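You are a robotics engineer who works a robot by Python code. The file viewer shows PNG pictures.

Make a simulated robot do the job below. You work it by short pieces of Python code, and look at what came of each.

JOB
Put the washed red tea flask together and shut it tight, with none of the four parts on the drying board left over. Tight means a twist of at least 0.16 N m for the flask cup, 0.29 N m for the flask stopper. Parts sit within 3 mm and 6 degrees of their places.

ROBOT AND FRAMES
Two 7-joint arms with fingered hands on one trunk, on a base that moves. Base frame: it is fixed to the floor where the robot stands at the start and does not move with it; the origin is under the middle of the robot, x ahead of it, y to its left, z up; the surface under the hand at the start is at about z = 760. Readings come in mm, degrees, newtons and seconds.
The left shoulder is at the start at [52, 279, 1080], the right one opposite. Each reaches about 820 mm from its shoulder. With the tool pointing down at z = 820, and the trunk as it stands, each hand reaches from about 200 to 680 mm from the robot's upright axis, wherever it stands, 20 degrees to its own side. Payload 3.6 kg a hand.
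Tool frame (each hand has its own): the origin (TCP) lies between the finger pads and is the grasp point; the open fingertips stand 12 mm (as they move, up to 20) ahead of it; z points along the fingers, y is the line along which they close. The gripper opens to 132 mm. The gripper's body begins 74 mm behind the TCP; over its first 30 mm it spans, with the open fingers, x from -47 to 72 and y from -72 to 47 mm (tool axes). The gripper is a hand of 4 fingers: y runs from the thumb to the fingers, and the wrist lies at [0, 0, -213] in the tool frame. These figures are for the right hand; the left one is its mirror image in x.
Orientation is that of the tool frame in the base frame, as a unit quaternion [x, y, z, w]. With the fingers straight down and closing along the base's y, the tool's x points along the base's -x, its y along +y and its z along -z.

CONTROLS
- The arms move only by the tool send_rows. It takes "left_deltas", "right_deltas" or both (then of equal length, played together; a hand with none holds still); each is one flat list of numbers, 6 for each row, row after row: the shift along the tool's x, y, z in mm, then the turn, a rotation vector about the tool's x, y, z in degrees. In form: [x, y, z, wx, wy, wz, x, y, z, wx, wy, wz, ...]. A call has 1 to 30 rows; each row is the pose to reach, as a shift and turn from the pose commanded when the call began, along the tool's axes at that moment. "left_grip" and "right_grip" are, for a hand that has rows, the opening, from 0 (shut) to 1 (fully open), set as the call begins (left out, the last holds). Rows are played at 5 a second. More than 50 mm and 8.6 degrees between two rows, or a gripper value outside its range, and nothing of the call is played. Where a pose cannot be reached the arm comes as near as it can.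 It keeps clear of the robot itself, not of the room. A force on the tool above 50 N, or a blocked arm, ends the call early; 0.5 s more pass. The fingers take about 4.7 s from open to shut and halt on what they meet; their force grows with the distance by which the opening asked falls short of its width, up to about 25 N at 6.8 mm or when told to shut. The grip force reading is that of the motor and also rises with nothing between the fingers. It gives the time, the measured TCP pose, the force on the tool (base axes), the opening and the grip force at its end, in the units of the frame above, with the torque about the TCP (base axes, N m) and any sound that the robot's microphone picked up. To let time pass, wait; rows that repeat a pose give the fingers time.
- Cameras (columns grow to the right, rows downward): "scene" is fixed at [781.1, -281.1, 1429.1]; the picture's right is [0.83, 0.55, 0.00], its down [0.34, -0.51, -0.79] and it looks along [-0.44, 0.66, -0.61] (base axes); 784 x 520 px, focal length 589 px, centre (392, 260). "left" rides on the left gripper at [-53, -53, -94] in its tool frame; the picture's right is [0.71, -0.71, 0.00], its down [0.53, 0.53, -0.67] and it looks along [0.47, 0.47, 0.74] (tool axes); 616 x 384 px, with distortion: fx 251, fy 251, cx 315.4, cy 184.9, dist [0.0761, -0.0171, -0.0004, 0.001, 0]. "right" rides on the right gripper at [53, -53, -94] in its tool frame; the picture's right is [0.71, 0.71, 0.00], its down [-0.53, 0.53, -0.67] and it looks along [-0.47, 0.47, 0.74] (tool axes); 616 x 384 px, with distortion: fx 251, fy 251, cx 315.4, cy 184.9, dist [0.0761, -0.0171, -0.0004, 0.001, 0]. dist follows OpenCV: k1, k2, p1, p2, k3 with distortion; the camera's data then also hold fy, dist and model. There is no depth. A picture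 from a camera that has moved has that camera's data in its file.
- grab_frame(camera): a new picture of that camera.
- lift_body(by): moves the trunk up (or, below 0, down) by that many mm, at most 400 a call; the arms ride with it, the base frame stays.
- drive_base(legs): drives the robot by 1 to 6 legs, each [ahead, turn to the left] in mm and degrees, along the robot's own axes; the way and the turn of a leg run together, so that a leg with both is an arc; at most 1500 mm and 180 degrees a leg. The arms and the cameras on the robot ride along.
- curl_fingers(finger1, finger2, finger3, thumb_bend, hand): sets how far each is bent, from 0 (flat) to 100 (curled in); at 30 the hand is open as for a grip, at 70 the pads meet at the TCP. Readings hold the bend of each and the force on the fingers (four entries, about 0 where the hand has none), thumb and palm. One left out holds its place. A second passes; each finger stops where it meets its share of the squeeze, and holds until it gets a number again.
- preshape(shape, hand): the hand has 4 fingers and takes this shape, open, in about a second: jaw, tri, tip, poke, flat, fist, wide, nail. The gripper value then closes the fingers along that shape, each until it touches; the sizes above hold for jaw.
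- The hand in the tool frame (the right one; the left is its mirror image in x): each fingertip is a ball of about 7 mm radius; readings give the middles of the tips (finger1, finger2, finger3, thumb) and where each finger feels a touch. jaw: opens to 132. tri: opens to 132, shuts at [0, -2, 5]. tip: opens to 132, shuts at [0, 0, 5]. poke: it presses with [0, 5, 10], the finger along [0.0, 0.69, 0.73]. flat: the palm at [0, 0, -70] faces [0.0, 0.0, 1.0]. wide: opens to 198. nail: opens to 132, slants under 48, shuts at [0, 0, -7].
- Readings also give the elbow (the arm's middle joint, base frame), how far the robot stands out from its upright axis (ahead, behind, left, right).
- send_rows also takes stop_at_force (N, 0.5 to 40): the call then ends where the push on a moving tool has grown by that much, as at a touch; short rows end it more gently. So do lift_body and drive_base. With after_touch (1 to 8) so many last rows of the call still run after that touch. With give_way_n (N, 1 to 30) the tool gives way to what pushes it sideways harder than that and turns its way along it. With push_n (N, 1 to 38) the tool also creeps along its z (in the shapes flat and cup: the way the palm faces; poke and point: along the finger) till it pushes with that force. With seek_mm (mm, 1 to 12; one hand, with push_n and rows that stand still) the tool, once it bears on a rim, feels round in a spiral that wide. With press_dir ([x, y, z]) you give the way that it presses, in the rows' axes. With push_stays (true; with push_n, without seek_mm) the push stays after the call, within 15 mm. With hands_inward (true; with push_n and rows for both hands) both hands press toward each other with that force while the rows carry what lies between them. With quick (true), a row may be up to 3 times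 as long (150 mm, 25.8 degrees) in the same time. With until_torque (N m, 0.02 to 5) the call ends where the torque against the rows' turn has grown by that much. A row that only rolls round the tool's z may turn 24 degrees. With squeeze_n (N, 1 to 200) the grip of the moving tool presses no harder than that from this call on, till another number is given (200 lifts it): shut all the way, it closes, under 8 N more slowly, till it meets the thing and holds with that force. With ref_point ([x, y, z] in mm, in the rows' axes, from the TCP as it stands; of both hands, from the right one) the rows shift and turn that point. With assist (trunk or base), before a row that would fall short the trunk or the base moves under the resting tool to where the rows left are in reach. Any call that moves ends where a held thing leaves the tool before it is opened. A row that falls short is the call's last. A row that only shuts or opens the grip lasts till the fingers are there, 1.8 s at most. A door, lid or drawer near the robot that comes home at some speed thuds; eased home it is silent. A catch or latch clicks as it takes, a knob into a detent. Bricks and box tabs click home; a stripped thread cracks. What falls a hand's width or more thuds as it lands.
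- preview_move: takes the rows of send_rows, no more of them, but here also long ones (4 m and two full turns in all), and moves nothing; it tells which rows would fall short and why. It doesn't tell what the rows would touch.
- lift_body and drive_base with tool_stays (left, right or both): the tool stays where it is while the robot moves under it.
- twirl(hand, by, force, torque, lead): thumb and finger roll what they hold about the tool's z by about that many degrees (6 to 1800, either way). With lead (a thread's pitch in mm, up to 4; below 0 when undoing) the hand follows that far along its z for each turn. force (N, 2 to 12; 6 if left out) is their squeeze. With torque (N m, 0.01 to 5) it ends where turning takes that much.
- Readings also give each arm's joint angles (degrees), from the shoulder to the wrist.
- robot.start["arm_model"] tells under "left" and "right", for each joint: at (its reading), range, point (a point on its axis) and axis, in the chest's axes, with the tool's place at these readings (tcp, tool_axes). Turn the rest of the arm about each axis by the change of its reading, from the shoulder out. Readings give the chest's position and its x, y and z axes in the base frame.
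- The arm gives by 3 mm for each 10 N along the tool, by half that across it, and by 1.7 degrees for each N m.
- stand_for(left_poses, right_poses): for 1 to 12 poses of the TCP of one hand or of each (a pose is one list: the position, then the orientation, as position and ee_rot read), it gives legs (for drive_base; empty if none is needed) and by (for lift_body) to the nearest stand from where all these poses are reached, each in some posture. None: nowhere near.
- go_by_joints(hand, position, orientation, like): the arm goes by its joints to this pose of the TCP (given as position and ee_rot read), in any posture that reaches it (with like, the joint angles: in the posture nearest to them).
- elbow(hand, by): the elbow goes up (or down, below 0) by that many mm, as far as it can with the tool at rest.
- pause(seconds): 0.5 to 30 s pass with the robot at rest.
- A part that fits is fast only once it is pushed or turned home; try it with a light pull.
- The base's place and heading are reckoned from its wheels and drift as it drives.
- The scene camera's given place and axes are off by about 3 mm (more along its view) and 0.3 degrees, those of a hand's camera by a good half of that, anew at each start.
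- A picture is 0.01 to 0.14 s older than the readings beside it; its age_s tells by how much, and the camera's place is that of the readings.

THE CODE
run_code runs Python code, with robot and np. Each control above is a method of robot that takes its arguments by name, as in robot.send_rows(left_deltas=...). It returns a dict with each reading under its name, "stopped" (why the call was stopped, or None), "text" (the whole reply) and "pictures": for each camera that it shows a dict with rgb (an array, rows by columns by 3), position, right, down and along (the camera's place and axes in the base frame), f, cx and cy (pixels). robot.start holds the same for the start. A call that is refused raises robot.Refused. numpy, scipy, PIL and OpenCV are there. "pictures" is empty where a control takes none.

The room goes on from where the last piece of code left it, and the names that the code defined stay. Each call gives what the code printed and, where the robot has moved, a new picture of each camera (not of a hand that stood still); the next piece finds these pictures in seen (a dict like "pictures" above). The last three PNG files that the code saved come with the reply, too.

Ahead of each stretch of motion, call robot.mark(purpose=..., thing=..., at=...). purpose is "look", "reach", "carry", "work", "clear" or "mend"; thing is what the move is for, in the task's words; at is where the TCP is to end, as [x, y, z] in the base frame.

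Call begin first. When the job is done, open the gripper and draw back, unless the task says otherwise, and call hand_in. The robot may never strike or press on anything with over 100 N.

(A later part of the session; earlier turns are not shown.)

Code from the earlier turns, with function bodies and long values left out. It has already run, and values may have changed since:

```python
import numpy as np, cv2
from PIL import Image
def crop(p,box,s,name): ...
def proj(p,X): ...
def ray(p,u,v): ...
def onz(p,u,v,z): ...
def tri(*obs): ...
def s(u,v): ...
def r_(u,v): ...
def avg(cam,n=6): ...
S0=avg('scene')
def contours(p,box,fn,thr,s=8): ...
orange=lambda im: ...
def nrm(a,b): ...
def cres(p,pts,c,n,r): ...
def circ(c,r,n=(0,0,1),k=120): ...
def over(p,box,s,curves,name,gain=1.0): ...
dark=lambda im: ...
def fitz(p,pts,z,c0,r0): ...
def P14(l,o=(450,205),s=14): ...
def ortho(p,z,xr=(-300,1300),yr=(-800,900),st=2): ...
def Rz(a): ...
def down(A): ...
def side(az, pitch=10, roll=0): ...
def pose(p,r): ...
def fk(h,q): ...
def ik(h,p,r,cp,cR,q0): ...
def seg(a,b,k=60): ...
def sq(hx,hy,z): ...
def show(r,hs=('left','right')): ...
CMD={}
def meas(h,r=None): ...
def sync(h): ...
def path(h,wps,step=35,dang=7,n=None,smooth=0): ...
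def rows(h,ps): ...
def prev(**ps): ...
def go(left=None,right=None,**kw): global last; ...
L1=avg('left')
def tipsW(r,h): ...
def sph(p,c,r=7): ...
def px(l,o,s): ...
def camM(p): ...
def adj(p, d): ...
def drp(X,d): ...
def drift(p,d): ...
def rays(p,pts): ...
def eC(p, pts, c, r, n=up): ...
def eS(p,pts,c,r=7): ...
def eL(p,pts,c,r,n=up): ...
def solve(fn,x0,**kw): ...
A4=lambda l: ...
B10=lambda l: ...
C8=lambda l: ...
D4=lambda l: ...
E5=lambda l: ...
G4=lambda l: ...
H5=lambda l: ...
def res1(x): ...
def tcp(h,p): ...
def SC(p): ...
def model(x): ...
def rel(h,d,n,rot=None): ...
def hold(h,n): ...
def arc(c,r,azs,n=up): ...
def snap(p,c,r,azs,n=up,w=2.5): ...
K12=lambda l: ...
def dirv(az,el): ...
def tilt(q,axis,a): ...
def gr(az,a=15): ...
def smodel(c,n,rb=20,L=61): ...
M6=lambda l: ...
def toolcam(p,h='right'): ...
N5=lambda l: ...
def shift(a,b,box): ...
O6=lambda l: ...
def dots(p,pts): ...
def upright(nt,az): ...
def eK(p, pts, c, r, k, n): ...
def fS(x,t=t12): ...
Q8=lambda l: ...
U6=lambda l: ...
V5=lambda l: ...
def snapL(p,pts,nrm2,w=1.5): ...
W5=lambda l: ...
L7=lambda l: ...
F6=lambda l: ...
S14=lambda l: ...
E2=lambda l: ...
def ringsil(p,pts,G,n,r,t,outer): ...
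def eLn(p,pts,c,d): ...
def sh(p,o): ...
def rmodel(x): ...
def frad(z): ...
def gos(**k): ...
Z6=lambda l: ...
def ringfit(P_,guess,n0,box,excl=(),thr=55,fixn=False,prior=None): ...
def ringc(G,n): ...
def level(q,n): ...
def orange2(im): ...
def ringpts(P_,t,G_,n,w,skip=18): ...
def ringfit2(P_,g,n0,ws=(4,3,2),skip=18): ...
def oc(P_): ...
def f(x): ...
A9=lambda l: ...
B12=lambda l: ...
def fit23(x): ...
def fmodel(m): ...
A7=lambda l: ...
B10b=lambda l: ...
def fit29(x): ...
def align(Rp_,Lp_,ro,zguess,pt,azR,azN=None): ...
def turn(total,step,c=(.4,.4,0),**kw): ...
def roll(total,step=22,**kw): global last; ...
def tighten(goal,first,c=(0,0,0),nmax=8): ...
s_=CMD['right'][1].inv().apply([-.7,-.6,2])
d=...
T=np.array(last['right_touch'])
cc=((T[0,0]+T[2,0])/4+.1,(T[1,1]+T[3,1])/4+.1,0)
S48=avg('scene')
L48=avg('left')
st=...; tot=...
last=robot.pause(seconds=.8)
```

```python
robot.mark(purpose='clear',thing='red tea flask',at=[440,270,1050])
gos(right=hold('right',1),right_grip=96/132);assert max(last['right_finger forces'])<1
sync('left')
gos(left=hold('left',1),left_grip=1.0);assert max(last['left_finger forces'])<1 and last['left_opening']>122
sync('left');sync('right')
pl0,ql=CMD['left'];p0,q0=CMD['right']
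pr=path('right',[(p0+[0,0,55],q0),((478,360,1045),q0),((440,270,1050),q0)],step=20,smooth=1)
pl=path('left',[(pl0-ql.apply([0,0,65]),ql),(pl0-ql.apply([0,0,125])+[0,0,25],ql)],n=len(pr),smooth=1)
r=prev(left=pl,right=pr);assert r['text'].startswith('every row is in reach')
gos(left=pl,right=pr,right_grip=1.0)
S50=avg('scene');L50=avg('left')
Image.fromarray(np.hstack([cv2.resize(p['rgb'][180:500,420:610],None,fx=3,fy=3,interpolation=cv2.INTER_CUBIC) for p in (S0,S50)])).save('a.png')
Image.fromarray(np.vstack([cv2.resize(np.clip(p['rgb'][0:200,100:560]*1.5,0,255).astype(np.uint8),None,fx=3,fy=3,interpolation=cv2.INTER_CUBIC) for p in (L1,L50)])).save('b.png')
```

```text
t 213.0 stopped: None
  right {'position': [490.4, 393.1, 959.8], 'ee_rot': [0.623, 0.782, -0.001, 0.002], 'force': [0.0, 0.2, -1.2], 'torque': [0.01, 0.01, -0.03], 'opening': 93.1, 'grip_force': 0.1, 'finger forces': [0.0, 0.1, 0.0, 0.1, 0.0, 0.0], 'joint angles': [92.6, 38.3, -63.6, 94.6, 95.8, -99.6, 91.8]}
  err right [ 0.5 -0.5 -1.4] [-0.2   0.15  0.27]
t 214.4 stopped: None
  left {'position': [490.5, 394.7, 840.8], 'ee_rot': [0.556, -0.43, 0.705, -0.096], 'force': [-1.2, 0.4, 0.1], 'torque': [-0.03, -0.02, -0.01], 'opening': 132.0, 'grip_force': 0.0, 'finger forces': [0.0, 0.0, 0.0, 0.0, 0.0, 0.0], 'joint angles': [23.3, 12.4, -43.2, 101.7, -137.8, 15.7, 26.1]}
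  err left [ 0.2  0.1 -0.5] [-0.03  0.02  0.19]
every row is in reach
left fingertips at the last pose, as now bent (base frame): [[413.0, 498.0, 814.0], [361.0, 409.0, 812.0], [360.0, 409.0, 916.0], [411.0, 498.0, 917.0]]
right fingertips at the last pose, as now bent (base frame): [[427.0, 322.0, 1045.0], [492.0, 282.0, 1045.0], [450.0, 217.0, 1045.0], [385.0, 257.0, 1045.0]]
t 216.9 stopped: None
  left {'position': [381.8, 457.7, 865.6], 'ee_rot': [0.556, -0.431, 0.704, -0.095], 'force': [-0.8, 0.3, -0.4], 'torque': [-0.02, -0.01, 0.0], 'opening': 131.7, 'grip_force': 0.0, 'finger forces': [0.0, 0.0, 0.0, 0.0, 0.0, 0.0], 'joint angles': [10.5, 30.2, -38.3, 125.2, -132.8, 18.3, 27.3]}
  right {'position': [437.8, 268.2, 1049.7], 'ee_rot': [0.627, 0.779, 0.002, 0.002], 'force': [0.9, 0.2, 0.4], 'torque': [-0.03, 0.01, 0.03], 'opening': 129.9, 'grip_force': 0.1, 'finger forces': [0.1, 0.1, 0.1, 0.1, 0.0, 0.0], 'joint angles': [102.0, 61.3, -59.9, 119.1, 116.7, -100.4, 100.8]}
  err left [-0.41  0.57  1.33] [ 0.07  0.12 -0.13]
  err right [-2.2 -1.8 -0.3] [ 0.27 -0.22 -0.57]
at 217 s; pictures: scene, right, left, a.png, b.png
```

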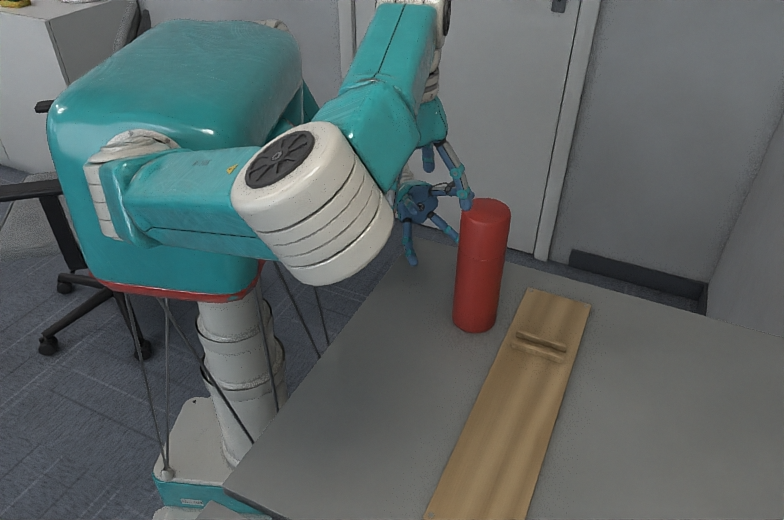

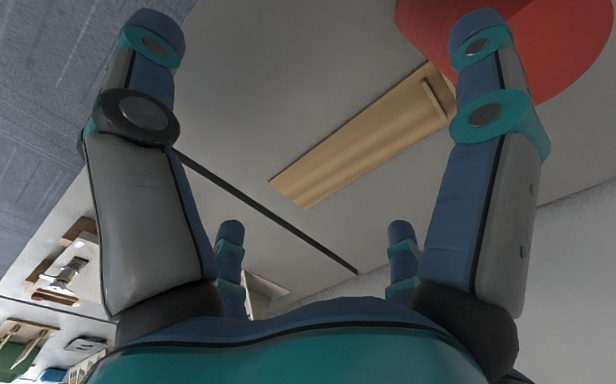

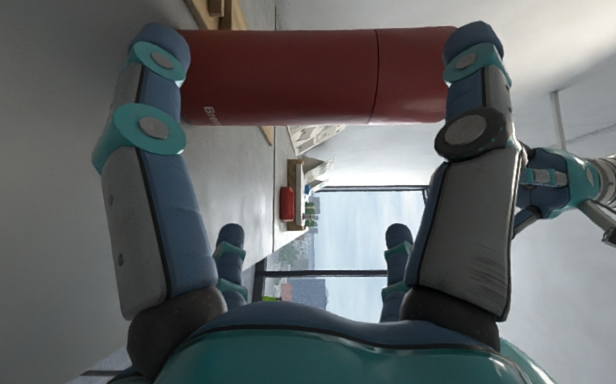

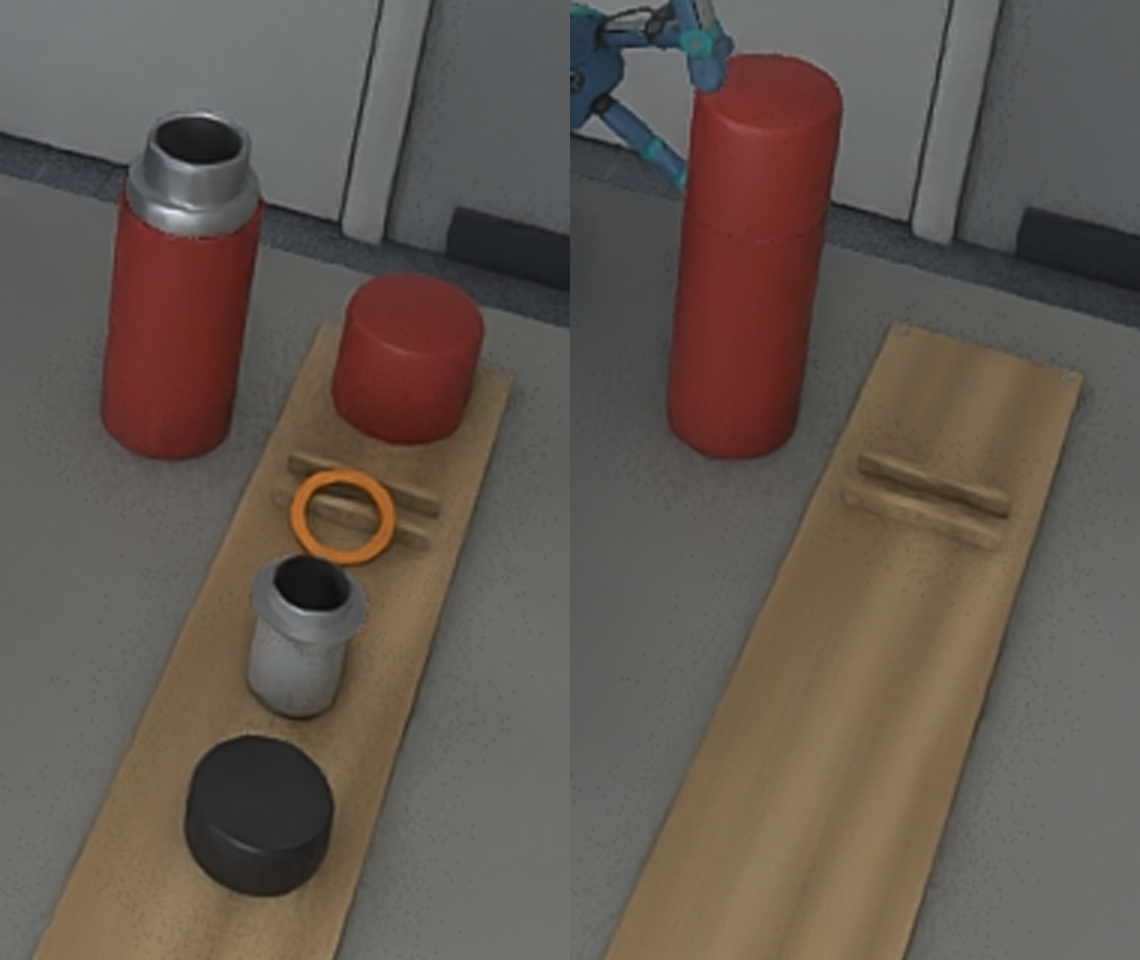

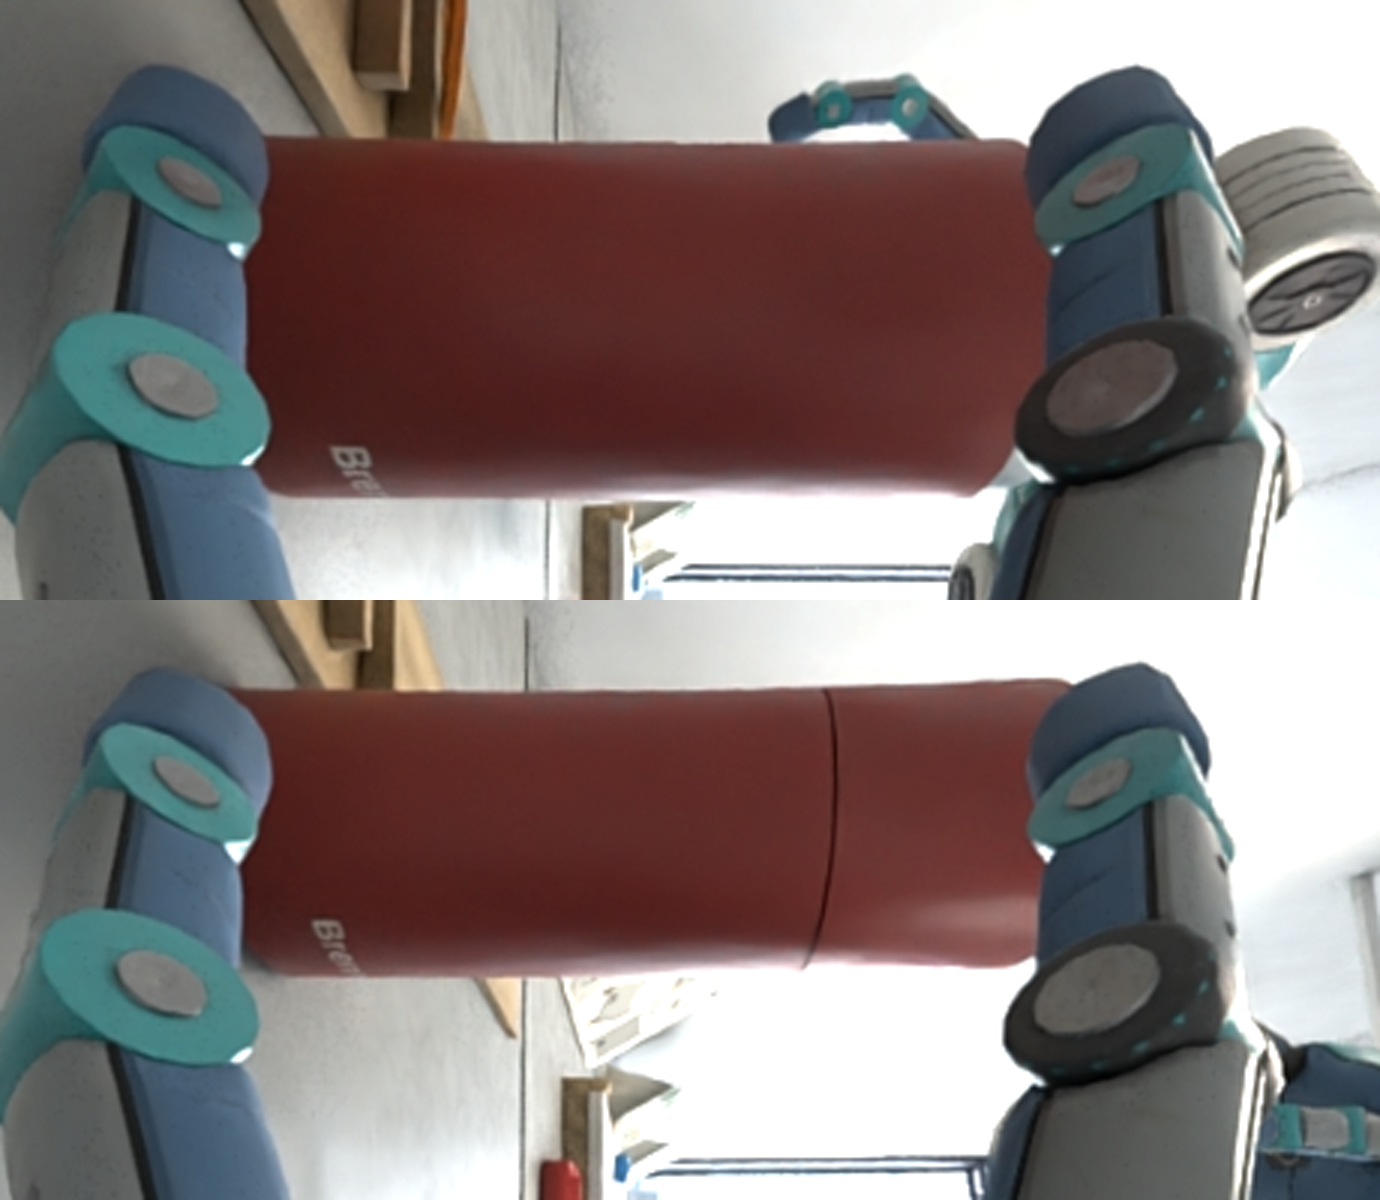

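Request:
hand_in()

```text
Handed in.
```

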